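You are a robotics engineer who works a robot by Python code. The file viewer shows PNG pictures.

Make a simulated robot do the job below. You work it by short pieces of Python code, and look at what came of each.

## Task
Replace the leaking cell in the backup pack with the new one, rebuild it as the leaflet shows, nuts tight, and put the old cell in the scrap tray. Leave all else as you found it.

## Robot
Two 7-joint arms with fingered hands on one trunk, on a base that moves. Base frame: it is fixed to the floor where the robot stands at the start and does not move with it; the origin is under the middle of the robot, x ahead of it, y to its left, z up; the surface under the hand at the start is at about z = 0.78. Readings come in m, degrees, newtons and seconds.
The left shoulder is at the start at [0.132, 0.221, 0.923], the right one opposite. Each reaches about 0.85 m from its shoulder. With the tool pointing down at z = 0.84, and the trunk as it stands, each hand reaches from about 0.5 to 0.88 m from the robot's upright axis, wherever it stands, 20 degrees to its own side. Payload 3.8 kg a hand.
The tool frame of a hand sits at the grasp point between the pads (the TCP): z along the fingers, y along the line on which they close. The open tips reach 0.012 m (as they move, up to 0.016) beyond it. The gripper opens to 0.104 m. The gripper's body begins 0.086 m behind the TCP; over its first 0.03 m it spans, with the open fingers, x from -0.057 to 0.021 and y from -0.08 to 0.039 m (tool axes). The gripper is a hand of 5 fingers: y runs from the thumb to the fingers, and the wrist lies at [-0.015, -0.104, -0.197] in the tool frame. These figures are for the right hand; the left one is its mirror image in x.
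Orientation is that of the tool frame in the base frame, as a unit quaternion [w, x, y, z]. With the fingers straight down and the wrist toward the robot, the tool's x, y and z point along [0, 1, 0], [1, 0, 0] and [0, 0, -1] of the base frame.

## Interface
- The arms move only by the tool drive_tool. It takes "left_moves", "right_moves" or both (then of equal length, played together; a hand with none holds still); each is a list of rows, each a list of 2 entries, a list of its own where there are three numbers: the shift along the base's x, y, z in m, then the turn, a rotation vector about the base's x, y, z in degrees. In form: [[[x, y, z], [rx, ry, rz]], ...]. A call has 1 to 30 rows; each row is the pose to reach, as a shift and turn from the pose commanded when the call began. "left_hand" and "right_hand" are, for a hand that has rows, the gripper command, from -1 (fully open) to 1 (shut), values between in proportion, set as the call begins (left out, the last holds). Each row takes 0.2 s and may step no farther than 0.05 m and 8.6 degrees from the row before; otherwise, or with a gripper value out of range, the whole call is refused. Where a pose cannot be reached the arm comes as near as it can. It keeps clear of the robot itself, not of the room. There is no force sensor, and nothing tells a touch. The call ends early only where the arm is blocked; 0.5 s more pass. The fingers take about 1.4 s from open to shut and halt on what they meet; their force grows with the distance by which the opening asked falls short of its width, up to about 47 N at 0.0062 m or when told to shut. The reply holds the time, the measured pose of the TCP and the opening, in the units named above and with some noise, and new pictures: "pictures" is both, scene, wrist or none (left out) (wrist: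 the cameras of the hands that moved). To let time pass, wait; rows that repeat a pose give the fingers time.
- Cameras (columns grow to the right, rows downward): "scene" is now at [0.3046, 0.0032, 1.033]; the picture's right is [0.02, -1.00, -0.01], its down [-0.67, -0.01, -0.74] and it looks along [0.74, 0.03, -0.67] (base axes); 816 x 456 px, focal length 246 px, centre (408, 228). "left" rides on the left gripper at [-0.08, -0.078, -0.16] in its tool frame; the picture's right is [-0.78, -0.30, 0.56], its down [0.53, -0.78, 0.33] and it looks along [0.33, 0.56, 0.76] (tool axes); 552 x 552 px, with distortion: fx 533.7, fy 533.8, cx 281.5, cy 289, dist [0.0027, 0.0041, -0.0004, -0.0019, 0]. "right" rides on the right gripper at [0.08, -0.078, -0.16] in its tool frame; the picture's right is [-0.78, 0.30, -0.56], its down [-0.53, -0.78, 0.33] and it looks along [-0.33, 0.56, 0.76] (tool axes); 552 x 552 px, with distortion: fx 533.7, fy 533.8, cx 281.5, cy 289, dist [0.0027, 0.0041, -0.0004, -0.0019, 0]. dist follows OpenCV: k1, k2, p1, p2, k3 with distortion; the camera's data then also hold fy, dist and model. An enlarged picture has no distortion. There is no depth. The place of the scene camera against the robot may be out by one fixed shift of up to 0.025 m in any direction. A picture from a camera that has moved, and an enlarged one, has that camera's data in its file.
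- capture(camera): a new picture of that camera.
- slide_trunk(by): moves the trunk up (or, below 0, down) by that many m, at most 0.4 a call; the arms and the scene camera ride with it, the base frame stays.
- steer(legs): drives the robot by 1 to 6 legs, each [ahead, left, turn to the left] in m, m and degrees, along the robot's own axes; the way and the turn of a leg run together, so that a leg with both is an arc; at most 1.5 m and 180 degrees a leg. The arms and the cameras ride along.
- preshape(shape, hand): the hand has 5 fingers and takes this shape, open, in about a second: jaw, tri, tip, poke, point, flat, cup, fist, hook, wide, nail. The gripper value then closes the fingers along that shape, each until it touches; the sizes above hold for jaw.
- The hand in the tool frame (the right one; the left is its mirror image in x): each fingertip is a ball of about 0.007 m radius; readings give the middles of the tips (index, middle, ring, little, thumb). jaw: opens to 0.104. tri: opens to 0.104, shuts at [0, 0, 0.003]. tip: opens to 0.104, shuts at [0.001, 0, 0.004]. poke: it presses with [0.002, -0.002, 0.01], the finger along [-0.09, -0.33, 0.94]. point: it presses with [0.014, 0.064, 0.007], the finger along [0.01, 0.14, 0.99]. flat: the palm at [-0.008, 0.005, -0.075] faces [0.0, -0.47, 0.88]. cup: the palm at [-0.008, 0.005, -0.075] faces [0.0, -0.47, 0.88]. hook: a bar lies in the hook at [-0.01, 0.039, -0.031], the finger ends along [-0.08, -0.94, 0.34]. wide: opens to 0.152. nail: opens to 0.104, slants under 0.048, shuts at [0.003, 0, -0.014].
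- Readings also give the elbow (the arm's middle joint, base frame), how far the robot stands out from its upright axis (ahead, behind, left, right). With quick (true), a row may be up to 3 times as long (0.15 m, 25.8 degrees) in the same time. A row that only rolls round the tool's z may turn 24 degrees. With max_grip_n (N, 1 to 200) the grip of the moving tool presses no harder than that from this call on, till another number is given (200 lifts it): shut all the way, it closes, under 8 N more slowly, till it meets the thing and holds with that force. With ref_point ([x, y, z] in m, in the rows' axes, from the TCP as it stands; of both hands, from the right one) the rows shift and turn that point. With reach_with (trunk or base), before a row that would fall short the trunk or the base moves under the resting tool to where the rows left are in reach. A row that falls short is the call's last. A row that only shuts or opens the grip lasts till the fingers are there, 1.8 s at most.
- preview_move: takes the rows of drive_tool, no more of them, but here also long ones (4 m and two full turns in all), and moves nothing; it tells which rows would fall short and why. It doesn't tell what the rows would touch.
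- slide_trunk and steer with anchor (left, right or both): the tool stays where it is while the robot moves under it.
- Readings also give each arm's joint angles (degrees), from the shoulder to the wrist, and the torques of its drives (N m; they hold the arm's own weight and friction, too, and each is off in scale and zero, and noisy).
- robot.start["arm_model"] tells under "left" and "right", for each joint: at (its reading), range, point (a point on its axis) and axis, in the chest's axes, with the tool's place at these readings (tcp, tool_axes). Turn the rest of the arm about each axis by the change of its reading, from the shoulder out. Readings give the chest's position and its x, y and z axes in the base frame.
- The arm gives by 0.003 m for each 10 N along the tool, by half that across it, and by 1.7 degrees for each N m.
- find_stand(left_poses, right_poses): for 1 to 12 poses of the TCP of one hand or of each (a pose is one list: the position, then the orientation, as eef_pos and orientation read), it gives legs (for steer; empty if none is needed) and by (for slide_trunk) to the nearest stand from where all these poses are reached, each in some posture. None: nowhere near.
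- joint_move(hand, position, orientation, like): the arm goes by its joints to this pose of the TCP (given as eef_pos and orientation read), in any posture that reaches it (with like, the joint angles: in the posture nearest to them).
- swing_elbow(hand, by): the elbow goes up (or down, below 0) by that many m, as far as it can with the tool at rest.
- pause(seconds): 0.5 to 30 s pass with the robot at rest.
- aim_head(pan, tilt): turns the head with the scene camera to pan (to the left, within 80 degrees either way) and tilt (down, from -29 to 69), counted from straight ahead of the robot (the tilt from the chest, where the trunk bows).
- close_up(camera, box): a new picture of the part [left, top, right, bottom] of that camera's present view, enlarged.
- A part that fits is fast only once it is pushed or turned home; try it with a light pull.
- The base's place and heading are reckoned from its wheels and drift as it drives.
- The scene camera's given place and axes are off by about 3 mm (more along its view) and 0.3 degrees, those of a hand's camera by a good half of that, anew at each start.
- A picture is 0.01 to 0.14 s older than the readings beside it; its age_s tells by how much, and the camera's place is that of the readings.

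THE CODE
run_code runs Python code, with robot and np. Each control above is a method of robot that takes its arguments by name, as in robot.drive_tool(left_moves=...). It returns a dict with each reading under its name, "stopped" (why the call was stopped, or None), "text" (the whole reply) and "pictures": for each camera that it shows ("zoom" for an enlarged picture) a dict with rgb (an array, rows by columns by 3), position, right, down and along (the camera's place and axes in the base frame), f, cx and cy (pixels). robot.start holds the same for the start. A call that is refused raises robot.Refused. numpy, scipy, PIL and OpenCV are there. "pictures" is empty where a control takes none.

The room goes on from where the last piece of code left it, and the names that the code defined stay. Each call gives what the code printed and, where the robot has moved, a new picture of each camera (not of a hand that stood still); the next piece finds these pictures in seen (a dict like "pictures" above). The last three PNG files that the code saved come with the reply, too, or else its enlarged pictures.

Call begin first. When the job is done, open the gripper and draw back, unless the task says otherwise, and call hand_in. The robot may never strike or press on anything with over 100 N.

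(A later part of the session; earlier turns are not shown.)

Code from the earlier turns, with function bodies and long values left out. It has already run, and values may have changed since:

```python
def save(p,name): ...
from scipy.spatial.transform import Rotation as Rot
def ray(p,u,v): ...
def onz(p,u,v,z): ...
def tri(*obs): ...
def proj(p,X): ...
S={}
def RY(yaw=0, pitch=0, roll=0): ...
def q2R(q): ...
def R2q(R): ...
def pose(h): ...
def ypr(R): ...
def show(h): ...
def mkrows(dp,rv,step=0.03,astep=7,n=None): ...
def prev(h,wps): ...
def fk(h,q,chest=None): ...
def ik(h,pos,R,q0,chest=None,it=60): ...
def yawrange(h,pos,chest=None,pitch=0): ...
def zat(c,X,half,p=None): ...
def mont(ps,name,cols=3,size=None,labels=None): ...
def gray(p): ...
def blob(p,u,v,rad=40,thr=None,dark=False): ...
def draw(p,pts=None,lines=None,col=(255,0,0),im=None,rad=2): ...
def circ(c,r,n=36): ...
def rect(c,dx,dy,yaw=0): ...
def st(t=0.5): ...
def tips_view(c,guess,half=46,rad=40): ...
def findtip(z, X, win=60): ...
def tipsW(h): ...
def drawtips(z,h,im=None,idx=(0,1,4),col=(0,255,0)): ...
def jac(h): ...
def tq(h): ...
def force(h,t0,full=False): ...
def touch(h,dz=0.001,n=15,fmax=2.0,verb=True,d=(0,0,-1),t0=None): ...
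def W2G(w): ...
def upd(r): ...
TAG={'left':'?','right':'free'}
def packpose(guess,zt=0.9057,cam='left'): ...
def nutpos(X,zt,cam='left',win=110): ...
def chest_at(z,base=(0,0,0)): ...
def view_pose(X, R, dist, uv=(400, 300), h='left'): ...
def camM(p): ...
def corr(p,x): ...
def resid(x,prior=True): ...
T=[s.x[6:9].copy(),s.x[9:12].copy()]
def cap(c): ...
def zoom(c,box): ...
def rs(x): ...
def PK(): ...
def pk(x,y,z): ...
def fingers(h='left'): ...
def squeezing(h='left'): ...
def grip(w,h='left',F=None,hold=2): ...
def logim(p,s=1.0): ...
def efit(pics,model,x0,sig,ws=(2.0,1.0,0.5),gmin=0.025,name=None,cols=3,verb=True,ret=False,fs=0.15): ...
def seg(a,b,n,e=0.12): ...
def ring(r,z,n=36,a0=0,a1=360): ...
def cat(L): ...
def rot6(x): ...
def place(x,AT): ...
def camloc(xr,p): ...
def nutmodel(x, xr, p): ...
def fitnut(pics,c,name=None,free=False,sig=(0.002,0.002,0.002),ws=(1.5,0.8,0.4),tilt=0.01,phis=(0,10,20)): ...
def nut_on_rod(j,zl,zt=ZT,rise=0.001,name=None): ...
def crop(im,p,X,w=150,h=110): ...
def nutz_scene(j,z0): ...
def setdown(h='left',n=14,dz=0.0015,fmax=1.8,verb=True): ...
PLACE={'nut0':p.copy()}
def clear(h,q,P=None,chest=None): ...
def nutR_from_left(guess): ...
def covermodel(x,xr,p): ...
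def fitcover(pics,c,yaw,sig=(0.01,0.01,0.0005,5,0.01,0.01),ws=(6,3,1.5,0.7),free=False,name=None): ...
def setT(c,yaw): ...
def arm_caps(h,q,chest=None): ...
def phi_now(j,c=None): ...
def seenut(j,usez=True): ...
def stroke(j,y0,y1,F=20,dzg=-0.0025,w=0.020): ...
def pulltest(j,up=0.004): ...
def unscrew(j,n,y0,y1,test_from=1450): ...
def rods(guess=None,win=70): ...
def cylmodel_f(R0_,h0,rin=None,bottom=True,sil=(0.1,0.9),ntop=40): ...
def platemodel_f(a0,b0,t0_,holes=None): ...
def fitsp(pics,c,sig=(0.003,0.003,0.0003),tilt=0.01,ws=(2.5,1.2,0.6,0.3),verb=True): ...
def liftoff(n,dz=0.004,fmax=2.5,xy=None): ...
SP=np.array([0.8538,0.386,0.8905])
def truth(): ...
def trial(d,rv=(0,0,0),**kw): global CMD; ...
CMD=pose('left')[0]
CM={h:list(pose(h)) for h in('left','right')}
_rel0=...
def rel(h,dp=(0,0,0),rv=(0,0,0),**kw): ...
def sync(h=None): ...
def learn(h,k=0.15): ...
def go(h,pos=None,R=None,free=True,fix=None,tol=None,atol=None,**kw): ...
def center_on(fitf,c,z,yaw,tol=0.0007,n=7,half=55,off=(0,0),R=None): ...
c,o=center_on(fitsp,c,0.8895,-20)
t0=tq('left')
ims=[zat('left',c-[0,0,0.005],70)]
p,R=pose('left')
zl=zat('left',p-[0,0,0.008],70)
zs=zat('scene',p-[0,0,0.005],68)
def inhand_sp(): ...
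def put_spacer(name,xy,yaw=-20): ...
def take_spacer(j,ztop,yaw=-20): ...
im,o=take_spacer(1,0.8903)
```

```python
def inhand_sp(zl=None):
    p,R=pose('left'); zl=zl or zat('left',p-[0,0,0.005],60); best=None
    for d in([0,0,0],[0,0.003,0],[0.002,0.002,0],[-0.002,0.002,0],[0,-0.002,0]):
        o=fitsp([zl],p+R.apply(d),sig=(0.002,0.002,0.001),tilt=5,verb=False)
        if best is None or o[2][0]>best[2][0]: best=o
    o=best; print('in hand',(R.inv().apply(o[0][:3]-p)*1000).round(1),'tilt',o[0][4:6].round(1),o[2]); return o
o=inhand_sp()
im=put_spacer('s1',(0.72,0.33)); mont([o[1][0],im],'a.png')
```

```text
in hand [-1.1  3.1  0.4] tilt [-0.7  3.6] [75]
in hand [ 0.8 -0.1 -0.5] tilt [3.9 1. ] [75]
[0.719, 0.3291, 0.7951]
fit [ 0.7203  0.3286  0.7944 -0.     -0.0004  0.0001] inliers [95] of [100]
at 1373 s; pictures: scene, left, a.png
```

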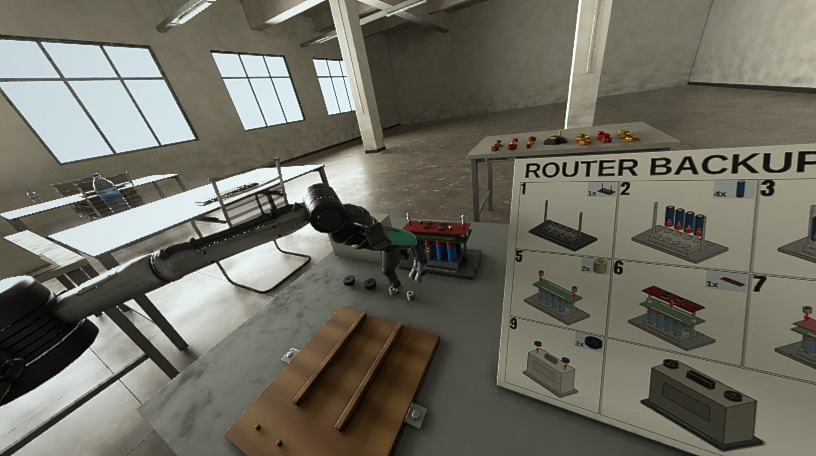

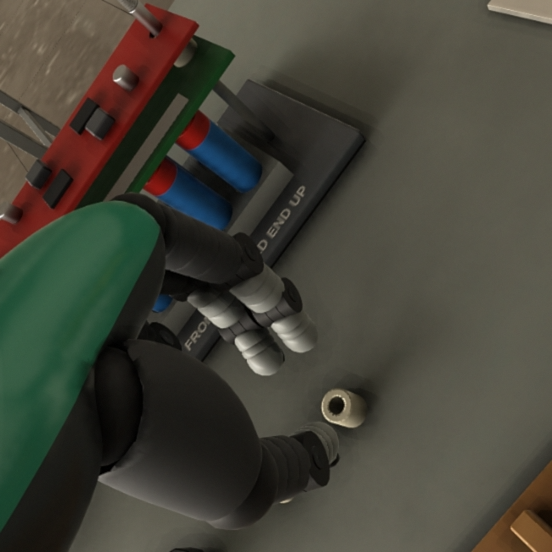

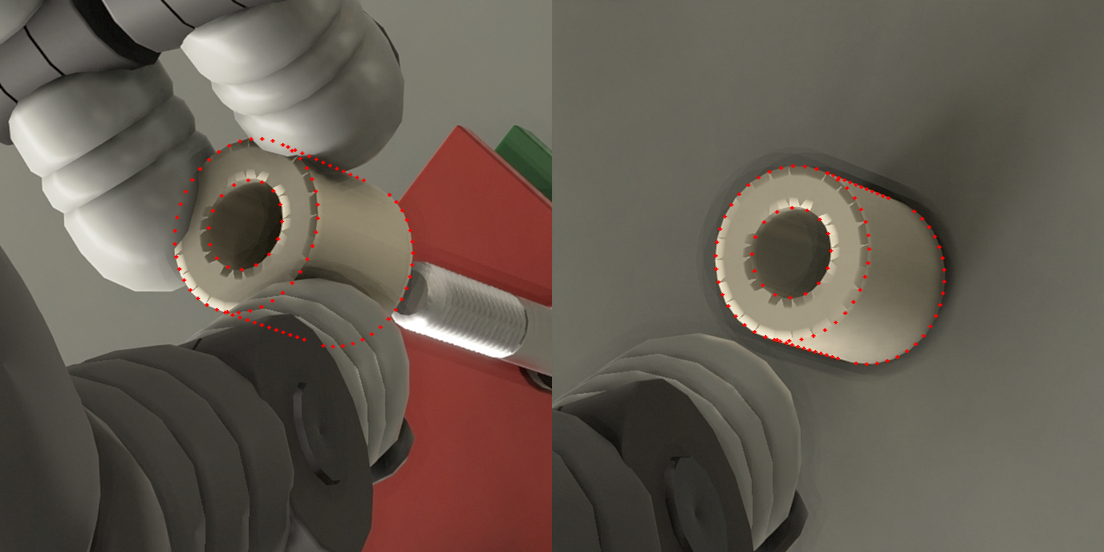

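```python
go('left',[0.72,0.33,0.95],None); grip(0.104)
RV=[]
for pos,R in(([0.56,0.37,1.05],RY(0,-8)),([0.62,0.42,1.03],RY(-50,-10))):
    print(prev('left',[(pos,R)]).split('\n')[0])
    try: go('left',pos,R); RV.append(cap('left'))
    except RuntimeError as e: print(e); RV.append(cap('left'))
zs=zat('scene',[0.56,0.35,0.80],150)
mont(RV,'a.png'); mont([zs],'b.png')
```

```text
every row is in reach
every row is in reach
at 1382 s; pictures: scene, left, a.png, b.png
```

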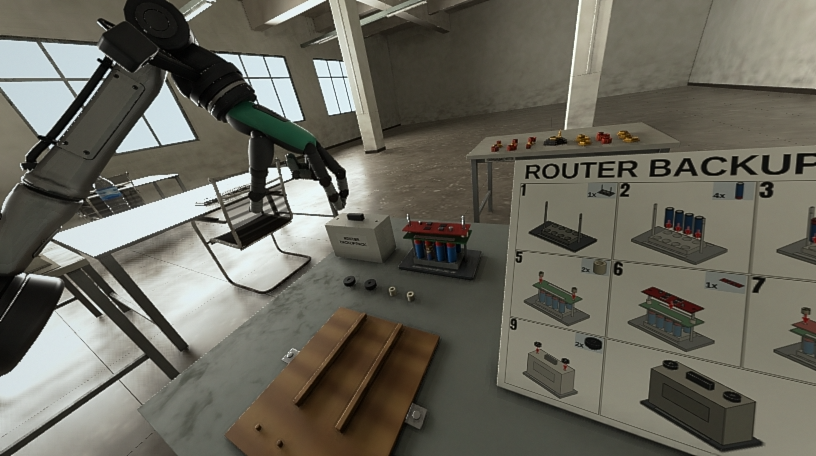

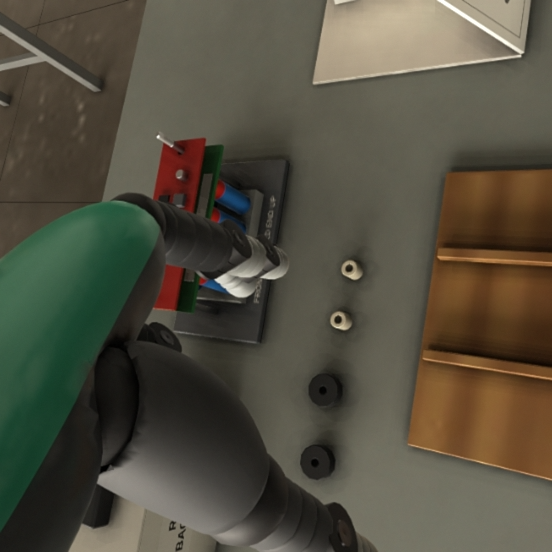

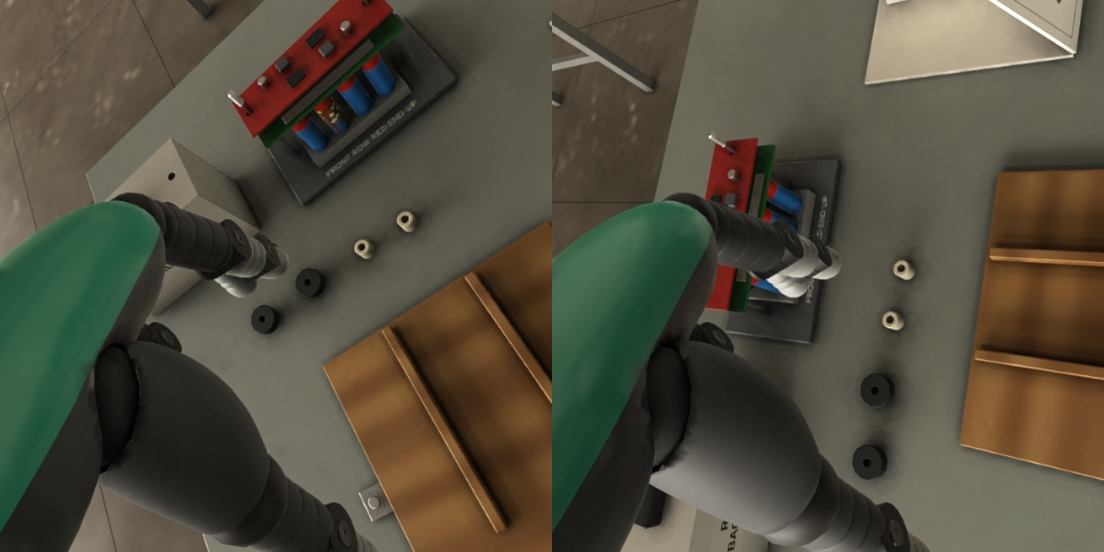

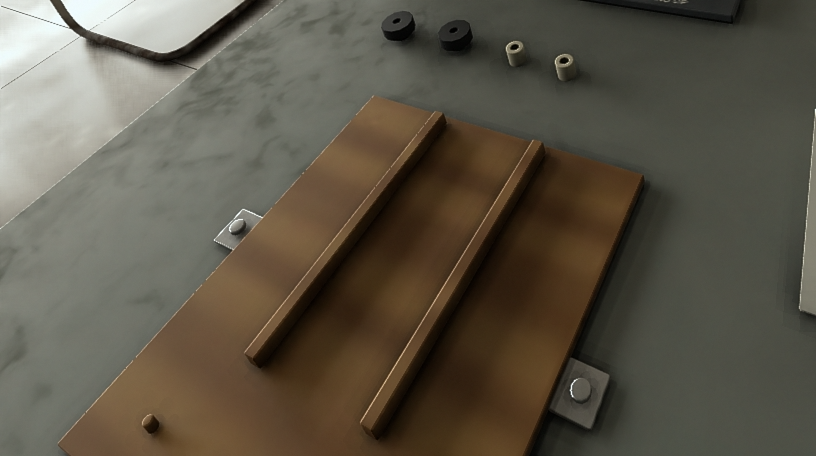

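```python
a,e=tri((RV[0],386,329),(RV[1],424,355),(zs,438,113)); print('left rail far',a,e)
b,e=tri((RV[0],469,275),(RV[1],438,252),(zs,537,142)); print('right rail far',b,e)
d,e=tri((RV[0],501,531),(zs,251,355)); print('left rail near',d,e, onz(zs,367,425,d[2]))
print('board corner',tri((RV[0],324,365),(RV[1],409,444),(zs,374,96)))
go('left',[0.75,0.37,1.0],RY(-10))
go('left',[0.83,0.35,0.97],RY(-15)); zl=zat('left',pk(0,0,0.876),190)
c,yaw=PK()
plm=platemodel_f(0.024,0.075,0.002,holes=0.0042)
o=efit([zl],plm,[c[0],c[1],0.8762,yaw,0,0,0.024,0.075,0.002],[0.003,0.003,0.0003,1,0.01,0.01,0.001,0.001,0.0005],ws=(3,1.5,0.7,0.4),ret=True); mont(o[1],'a.png'); xr=o[0]
```

```text
left rail far [0.6416 0.3891 0.7967] [1.9, 0.9, 1.2]
right rail far [0.6444 0.3088 0.7968] [1.3, 0.4, 1.3]
left rail near [0.4736 0.3833 0.7965] [0.7, 0.7] [0.4753 0.3041 0.7965]
board corner (array([0.6447, 0.4571, 0.7872]), [2.8, 1.7, 1.1])
fit [ 0.8562  0.3216  0.8765  3.7889 -0.0002  0.0002  0.0238  0.0749  0.0032] inliers [105] of [116]
at 1387 s; pictures: scene, left, a.png
```

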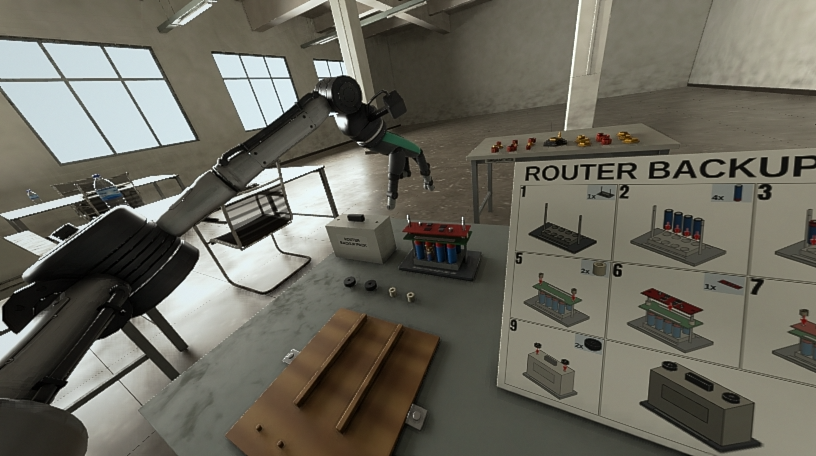

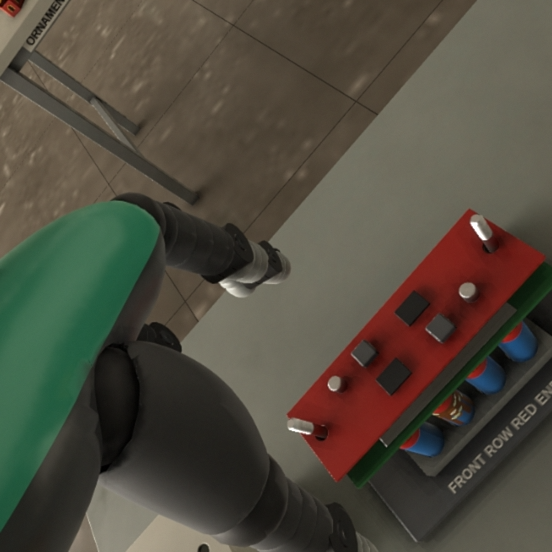

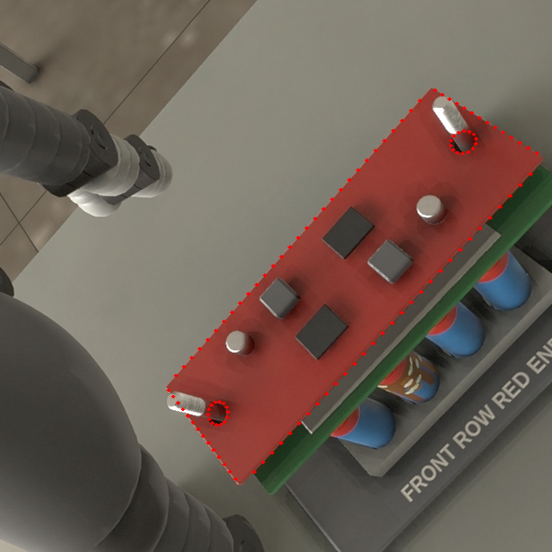

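```python
RAIL=dict(y0=0.349,x0=0.643,yaw=1.7,z=0.7965,robot=list(S['robot x, y, heading']))
BM={'red':platemodel_f(0.0238,0.0749,0.003,holes=0.0042),'green':platemodel_f(0.032,0.075,0.003,holes=0.0042)}
def fitboard(k,pics,c,yaw,sig=(0.003,0.003,0.0003,1.0,0.01,0.01),ws=(3,1.5,0.7,0.4),verb=True,tilt=(0,0)):
    return efit(pics,BM[k],[*c,yaw,*tilt],sig,ws=ws,ret=True,verb=verb)
def center_board(k,c,yaw,z,n=4,tol=0.0009):
    c=np.array(c,float); est=[]
    for i in range(n):
        zl=zat('left',c+Rot.from_euler('z',yaw,degrees=True).apply([0,-0.025,0]),190); o=fitboard(k,[zl],c,yaw,verb=False); c[:2]=o[0][:2]; yaw=o[0][3]; p,R=pose('left')
        e=np.r_[c[:2]-p[:2],z-p[2]]; est.append(CM['left'][0]+e); print('   e',(e*1000).round(1),'yaw',round(yaw,2),ypr(R).round(1),o[2])
        if np.linalg.norm(e[:2])<tol and abs(e[2])<0.001 and i>0: break
        if i<n-1: go('left',np.mean(est,0),RY(yaw),free=False,step=0.004)
    return c,yaw,o
c,yaw=xr[:3].copy(),xr[3]; c[2]=0.8765
grip(0.062); go('left',[c[0],c[1],0.93],RY(yaw)); go('left',[c[0],c[1],0.880],RY(yaw),step=0.01); TAG['left']='?'
c,yaw,o=center_board('red',c,yaw,0.878); t0=tq('left'); ims=[o[1][0]]
for w in(0.052,0.047,0.043):
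    grip(w,F=6); st(); print(w,S['left_width'],fingers(),squeezing(),force('left',t0).round(1))
    if squeezing()<-0.059: break
mont(ims+[zat('left',c,130)],'a.png'); mont([zat('scene',c,68)],'b.png')
```

```text
e [ 0.3  1.4 -2.3] yaw 3.75 [ 4.1  0.1 -0.1] [64]
   e [ 2.7  0.3 -0.2] yaw 3.64 [ 3.6  0.1 -0.1] [64]
   e [-1.8 -1.4  0.5] yaw 3.7 [3.5 0.1 0.1] [62]
   e [ 1.  -1.5 -0.1] yaw 3.71 [3.6 0.1 0.1] [62]
0.052 0.0523 [[-0.0089, 0.0331, 0.004], [0.0079, 0.0331, 0.0032], [0.0004, -0.0342, 0.0029]] -0.0553 [ 0.1 -0.  -0. ]
0.047 0.0474 [[-0.009, 0.0309, 0.0046], [0.0093, 0.0312, 0.0038], [0.0008, -0.0321, 0.003]] -0.0561 [ 0.2 -0.  -0. ]
0.043 0.0448 [[-0.0077, 0.0292, 0.0041], [0.0089, 0.0289, 0.0044], [-0.0003, -0.0301, 0.0035]] -0.065 [ 0.2 -0.1 -0.6]
at 1402 s; pictures: scene, left, a.png, b.png
```

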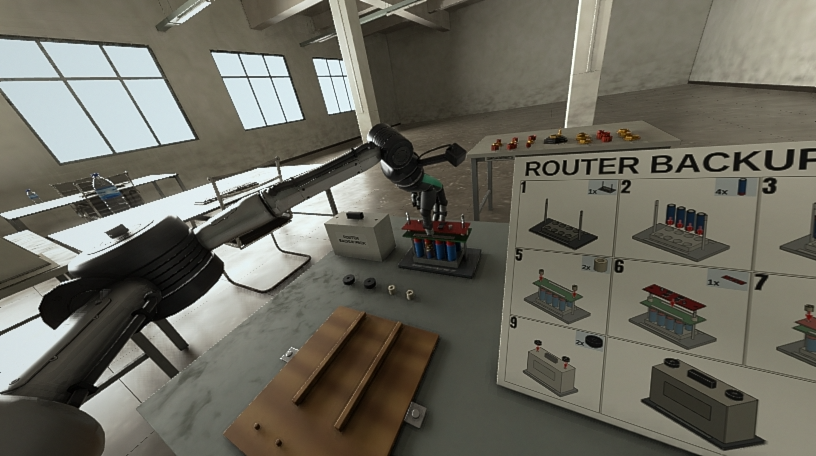

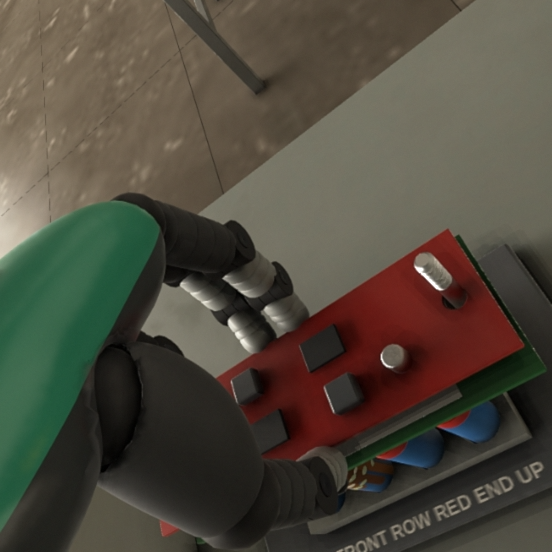

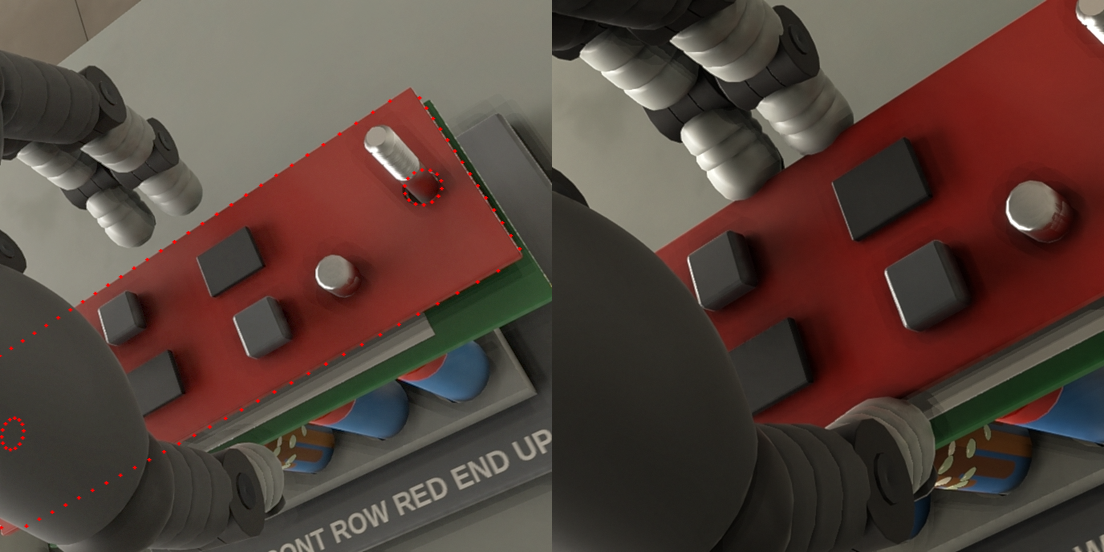

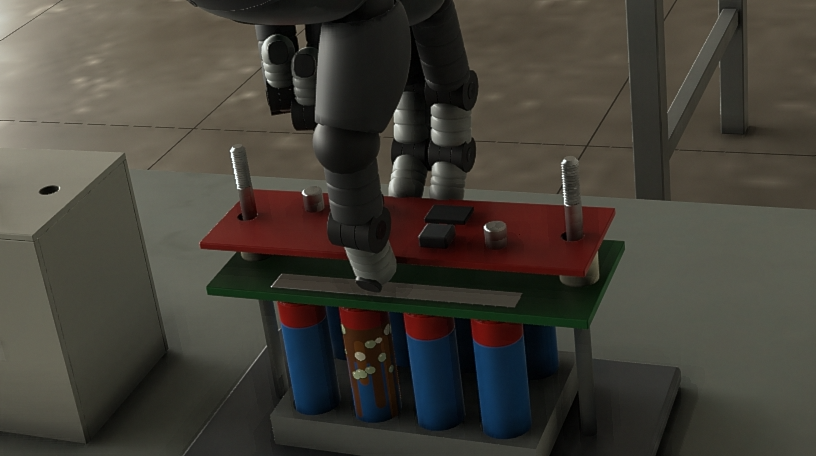

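```python
rel('left',[0,0,0.015],step=0.004); st(); print(S['left_eef_pos'],S['left_width'],force('left',t0).round(1))
def inhand_board(k,yaw=None,dz=-0.0015,scene=True,verb=True):
    p,R=pose('left'); yaw=ypr(R)[0] if yaw is None else yaw; c=p+[0,0,dz]
    zl=zat('left',c+Rot.from_euler('z',yaw,degrees=True).apply([0,-0.025,0]),200); pics=[zl]
    o=fitboard(k,pics,c,yaw,sig=(0.003,0.003,0.002,2,3,3),verb=False)
    print('in hand',(R.inv().apply(o[0][:3]-p)*1000).round(1),'yaw',o[0][3].round(1),'tilt',o[0][4:6].round(1),o[2]); return o
o=inhand_board('red'); mont([o[1][0],zat('scene',c+[0,0,0.01],68)],'a.png')
```

```text
[0.8565, 0.3215, 0.8934] 0.0444 [ 0.2 -2.2 -0.9]
in hand [-0.9 -1.  -0.1] yaw 3.2 tilt [5.3 3.1] [60]
at 1404 s; pictures: scene, left, a.png
```

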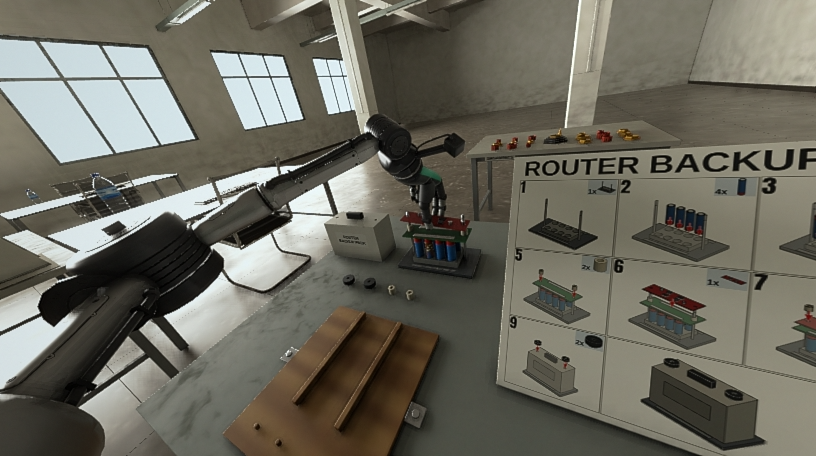

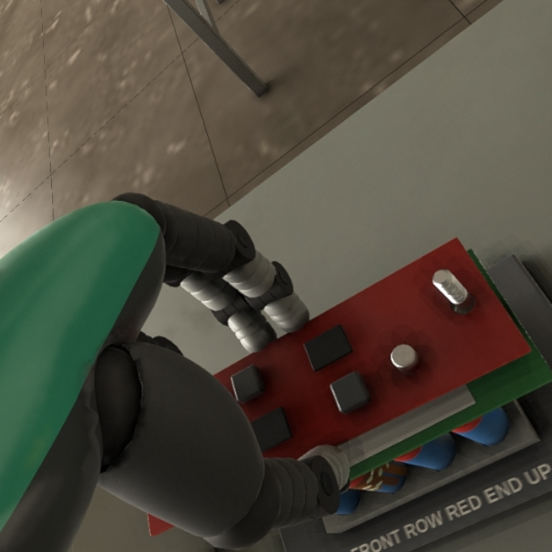

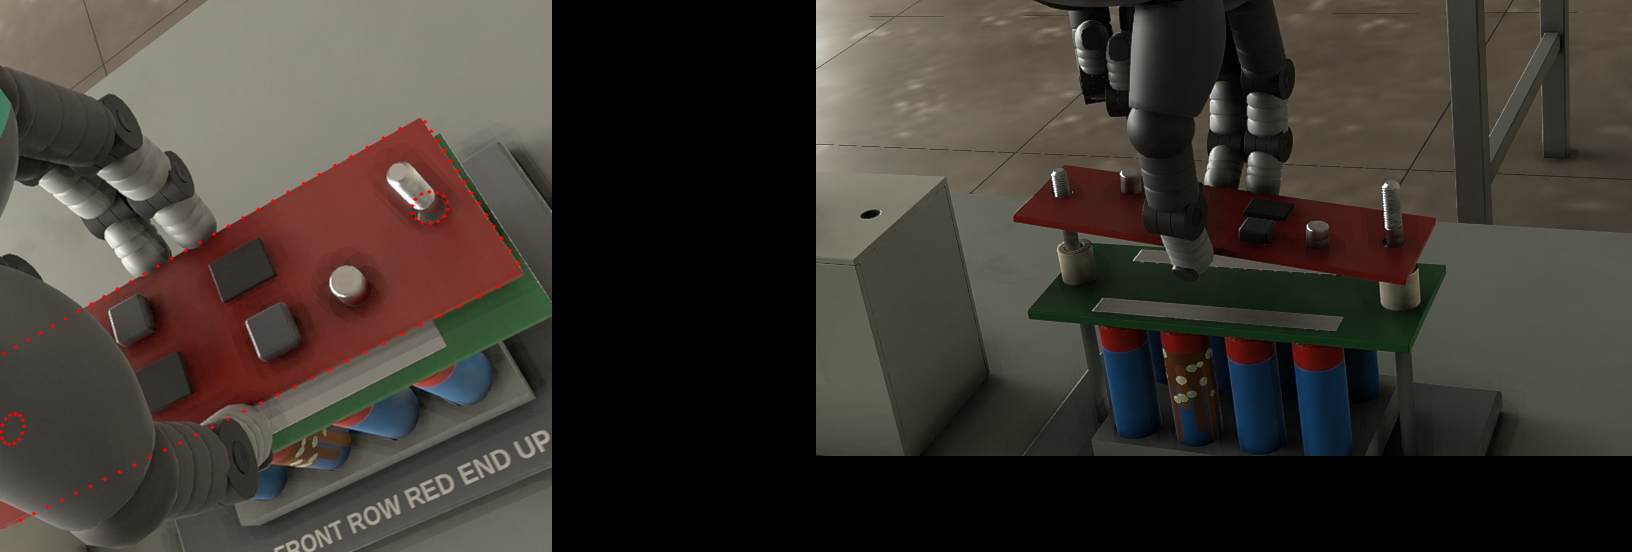

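```python
for i in range(4):
    F=force('left',t0)
    if abs(F[1])<0.5 and abs(F[0])<1.0: break
    rel('left',[0,np.clip(F[1]*0.0006,-0.0012,0.0012),0],hold=1); st(); print(S['left_eef_pos'],force('left',t0).round(1))
o=inhand_board('red')
rel('left',[0,0,0.012],step=0.004); st(); print(S['left_eef_pos'],S['left_width'],force('left',t0).round(1))
o=inhand_board('red'); mont([o[1][0],zat('scene',c+[0,0,0.02],68)],'a.png')
```

```text
[0.8569, 0.3211, 0.8937] [-0.1 -1.5 -0.7]
[0.855, 0.3216, 0.8939] [ 0.5  0.2 -0.4]
in hand [ 0.  -1.2  1.4] yaw 3.2 tilt [0.9 1.8] [63]
[0.8553, 0.3204, 0.9061] 0.0446 [0.3 0.1 0.1]
in hand [-0.9 -0.8  1.5] yaw 2.8 tilt [1.1 2.8] [56]
at 1407 s; pictures: scene, left, a.png
```

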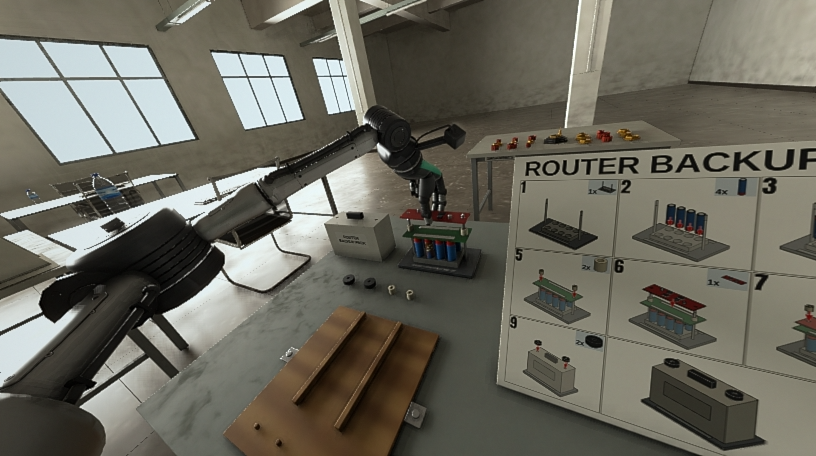

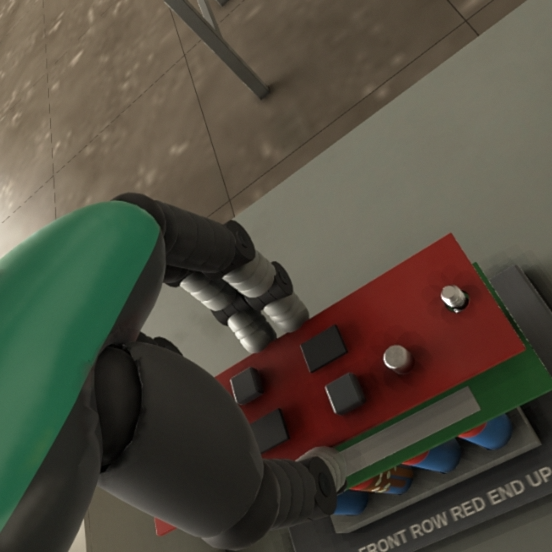

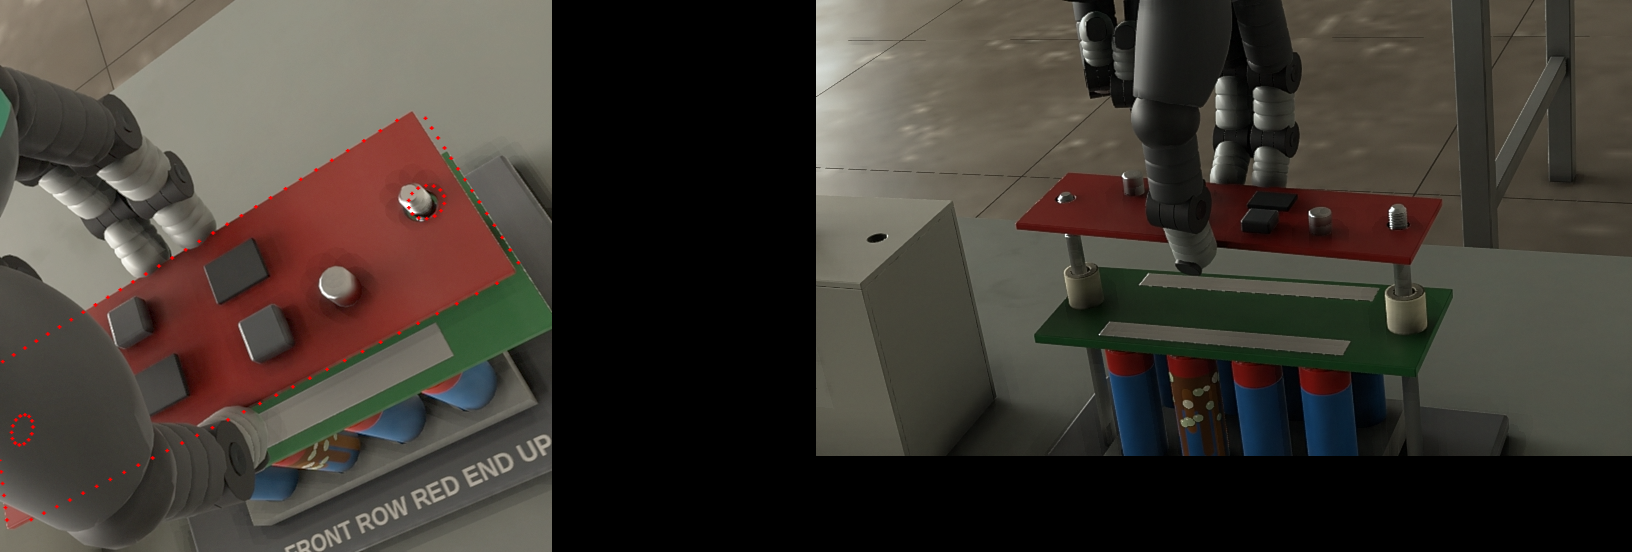

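```python
def drive(legs):
    b0=np.array(S['robot x, y, heading']); r=upd(robot.steer(legs=legs)); st(); b1=np.array(S['robot x, y, heading'])
    Rz=Rot.from_euler('z',b1[2]-b0[2],degrees=True)
    for h in CM:
        CM[h][0]=np.r_[b1[:2],0]+Rz.apply(CM[h][0]-np.r_[b0[:2],0]); CM[h][1]=Rz*CM[h][1]
        if np.linalg.norm(CM[h][0]-pose(h)[0])>0.004: sync(h)
        else: learn(h,0.4)
    print('base',b1); return r
HOME=list(S['robot x, y, heading'])
def drive_to(x,y,hd):
    b=np.array(S['robot x, y, heading']); d=Rot.from_euler('z',-b[2],degrees=True).apply([x-b[0],y-b[1],0])
    return drive([[float(d[0]),float(d[1]),float(hd-b[2])]])
rel('left',[0,0,0.03],step=0.004); st(); print(S['left_width'],force('left',t0).round(1))
go('left',[0.74,0.335,0.935],RY(2),step=0.015)
drive_to(0.0,0.05,-0.7); print(S['left_width'])
print(prev('left',[([0.505,0.345,0.80],RY(2))]).split('\n')[0])
go('left',[0.507,0.345,0.84],RY(1.7),step=0.015); o=inhand_board('red')
ps=zat('scene',[0.54,0.35,0.80],130); pl=cap('left')
L=[[[0.474,0.3835,0.7965],[0.643,0.389,0.7965]],[[0.475,0.304,0.7965],[0.644,0.309,0.7965]]]
mont([draw(pl,lines=L),draw(ps,lines=L)],'a.png')
```

```text
0.0425 [ 0.3 -0.1 -0.5]
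base [-0.004  0.05   0.   ]
0.044
every row is in reach
in hand [ 0.7 -2.3  1.9] yaw 1.8 tilt [1.1 1. ] [62]
at 1418 s; pictures: scene, right, left, a.png
```

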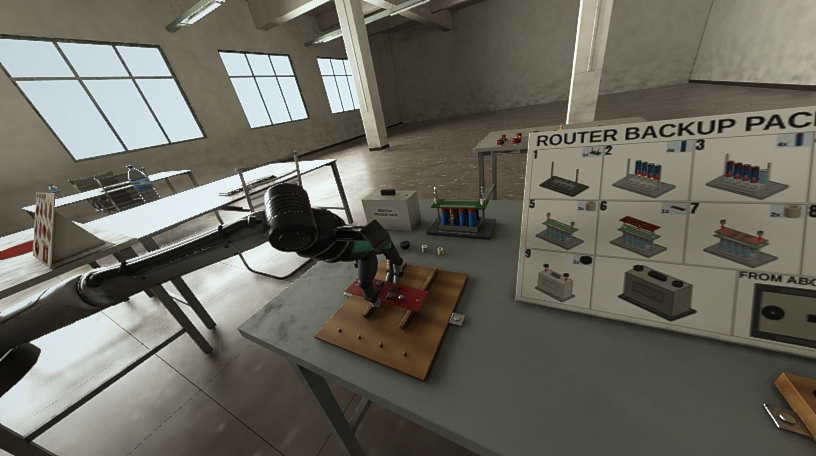

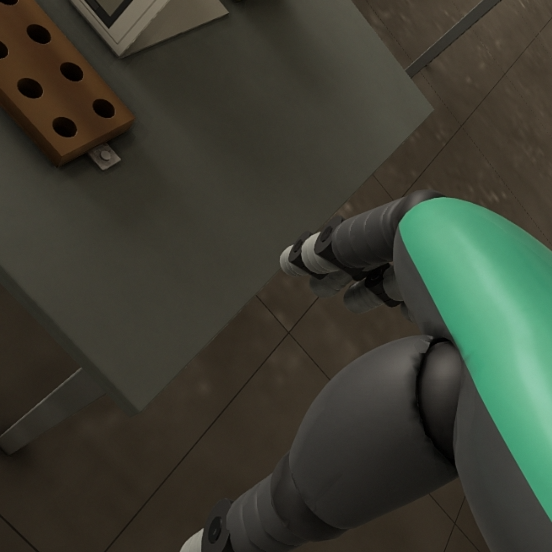

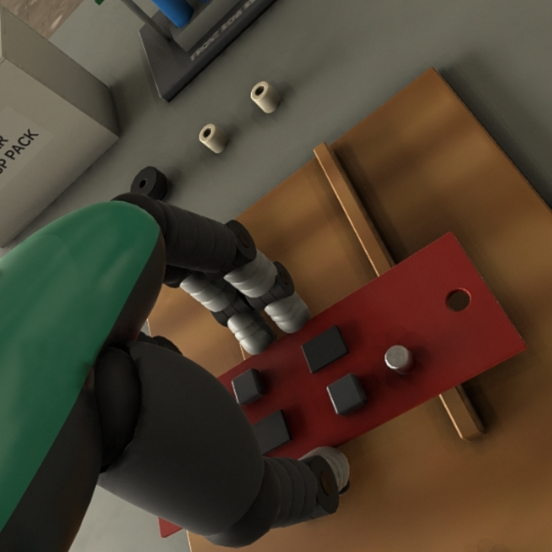

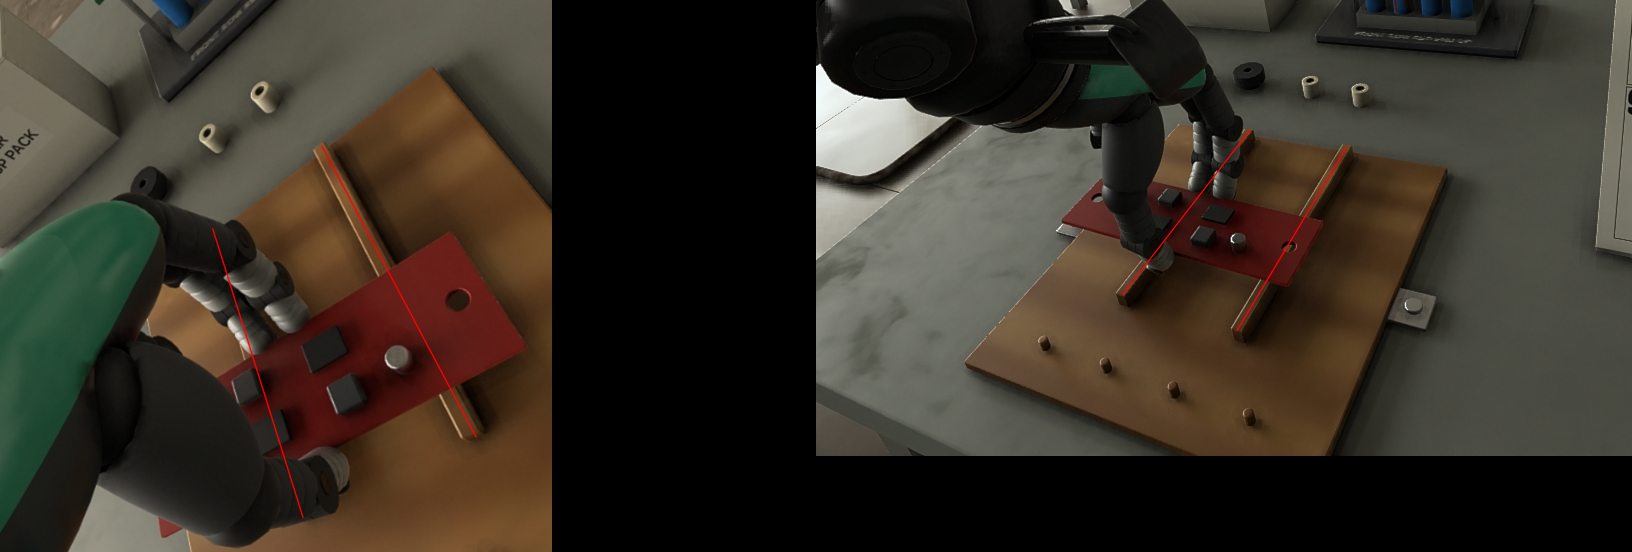

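```python
go('left',[0.507,0.346,0.805],RY(1.7),step=0.008); print(setdown(n=5,dz=0.0012,fmax=1.6))
grip(0.060); st(); rel('left',[0,0,0.05],step=0.012); st(); TAG['left']='free'
zl=zat('left',[0.507,0.335,0.7995],190); o=fitboard('red',[zl],[0.507,0.346,0.7995],1.7); PLACE['red']=o[0][:4].copy(); mont(o[1],'a.png')
go('left',[0.60,0.35,0.96],RY(-10)); drive_to(*HOME)
go('left',[0.83,0.35,0.97],RY(-15)); zl=zat('left',pk(0,0,0.876),190); mont([draw(zl,T)],'b.png')
```

```text
[0.5071, 0.3462, 0.8027] [ 0.2  0.  -0.1]
    [0.5075, 0.3475, 0.803] [-1.2  0.2  1.3]
    [0.5073, 0.3464, 0.8007] [0.6 0.2 2.7]
True
fit [ 0.5055  0.3478  0.8     1.5234 -0.0002 -0.0004] inliers [66] of [116]
base [ 0.1507  0.0484 -0.6   ]
at 1434 s; pictures: scene, right, left, a.png, b.png
```

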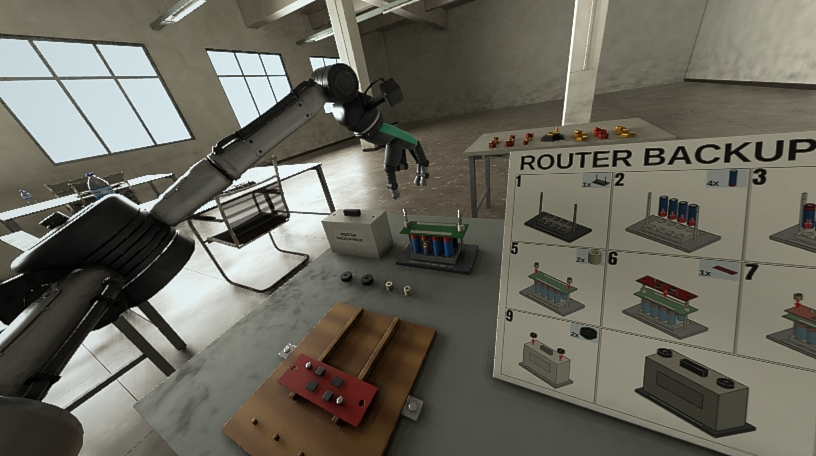

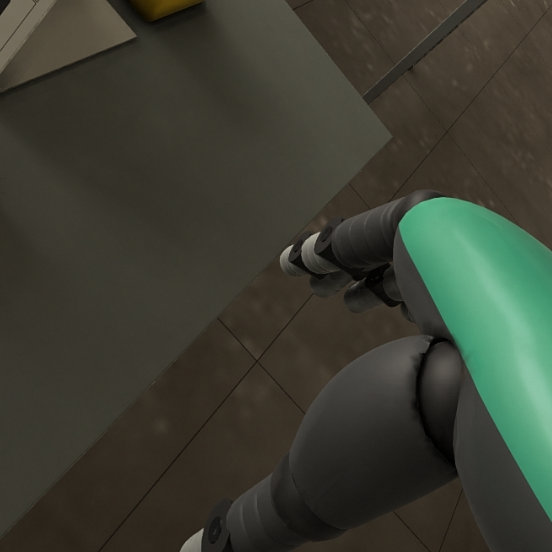

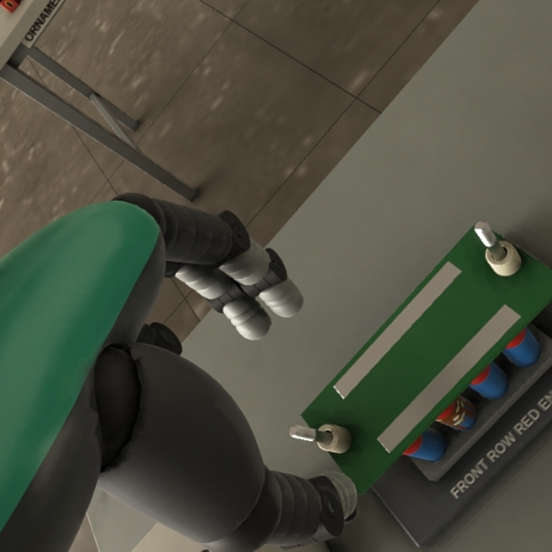

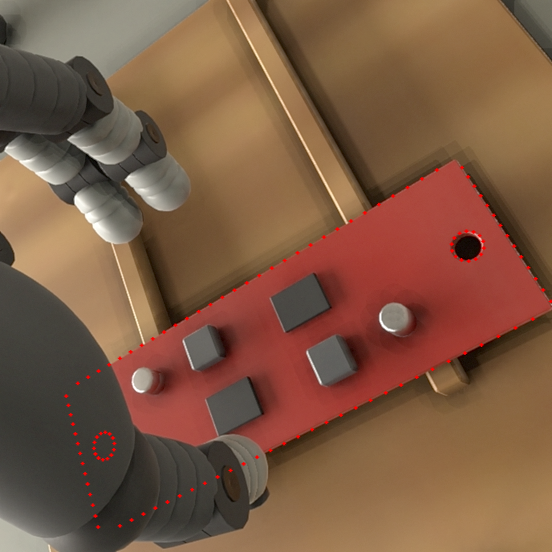

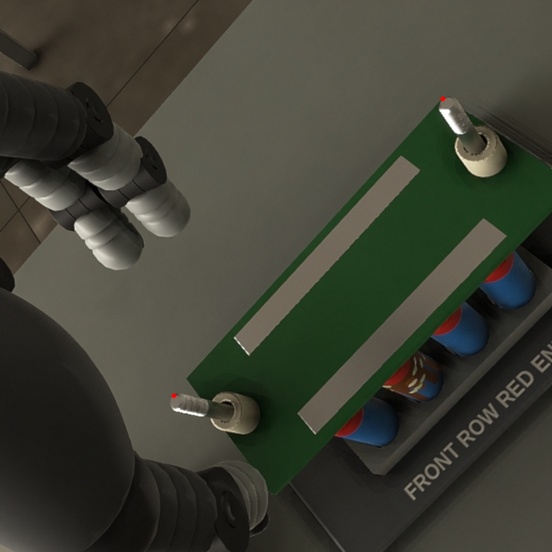

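```python
def rodmodel_f(L=0.014):
    def m(x,xr,p):
        c=camloc(xr,p); a=np.degrees(np.arctan2(c[1],c[0])); Ls=[ring(0.00185,0,20),ring(0.003,-0.0012,10,a+105,a+265)]
        for s in(-90,90):
            v=0.003*np.array([np.cos(np.radians(a+s)),np.sin(np.radians(a+s)),0]); Ls.append(seg(v-[0,0,0.002],v-[0,0,L],12,0))
        return place(x,cat(Ls))
    return m
rodm=rodmodel_f()
def fitrod(pics,c,sig=(0.003,0.003,0.0001),rng=0.003,verb=True):
    best=None
    for dx in(-rng,0,rng):
        for dy in(-rng,0,rng):
            o=efit(pics,rodm,[c[0]+dx,c[1]+dy,c[2],0,0,0],[*sig,0.001,0.001,0.001],ws=(1.5,0.7,0.35),ret=True,verb=False)
            if best is None or sum(o[2])>sum(best[2]): best=o
    if verb: print('rod',best[0][:3],best[2])
    return best
def find_rods():
    ims=[]
    for j in(0,1):
        zl=zat('left',T[j]-[0,0,0.004],46); o=fitrod([zl],T[j]); assert o[2][0]>=36; T[j][:2]=o[0][:2]; ims.append(o[1][0])
    print('len',np.linalg.norm(T[0]-T[1]).round(4),PK()); return ims
ims=find_rods()
im,o=take_spacer(0,0.8738); mont(ims+[im,o[1][0]],'a.png',cols=2)
```

```text
rod [0.8509 0.3854 0.9073] [42]
rod [0.8587 0.255  0.9073] [50]
len 0.1306 (array([0.8548, 0.3202, 0.9073]), np.float64(3.4035511628935855))
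fit [ 0.8523  0.3858  0.874  -0.     -0.0002 -0.0003] inliers [86] of [100]
   e [ 0.6 -3.2 -3.7] [89]
   e [0.3 1.1 0.9] [87]
   e [0.5 1.  0.9] [86]
   e [0.5 1.  0.9] [86]
   e [ 0.4  0.6 -1.2] [88]
   e [-0.9  1.9  0.3] [86]
0.0106 [[-0.0098, 0.0117, 0.0038], [0.0094, 0.0126, 0.0036], [-0.0004, -0.0129, 0.004]] -0.0557 [-0.4  0.2 -0. ] (0.167, 'cam')
in hand [ 0.3 -1.1  0.4] tilt [-2.3 -7.4] [32]
at 1451 s; pictures: scene, left, a.png
```

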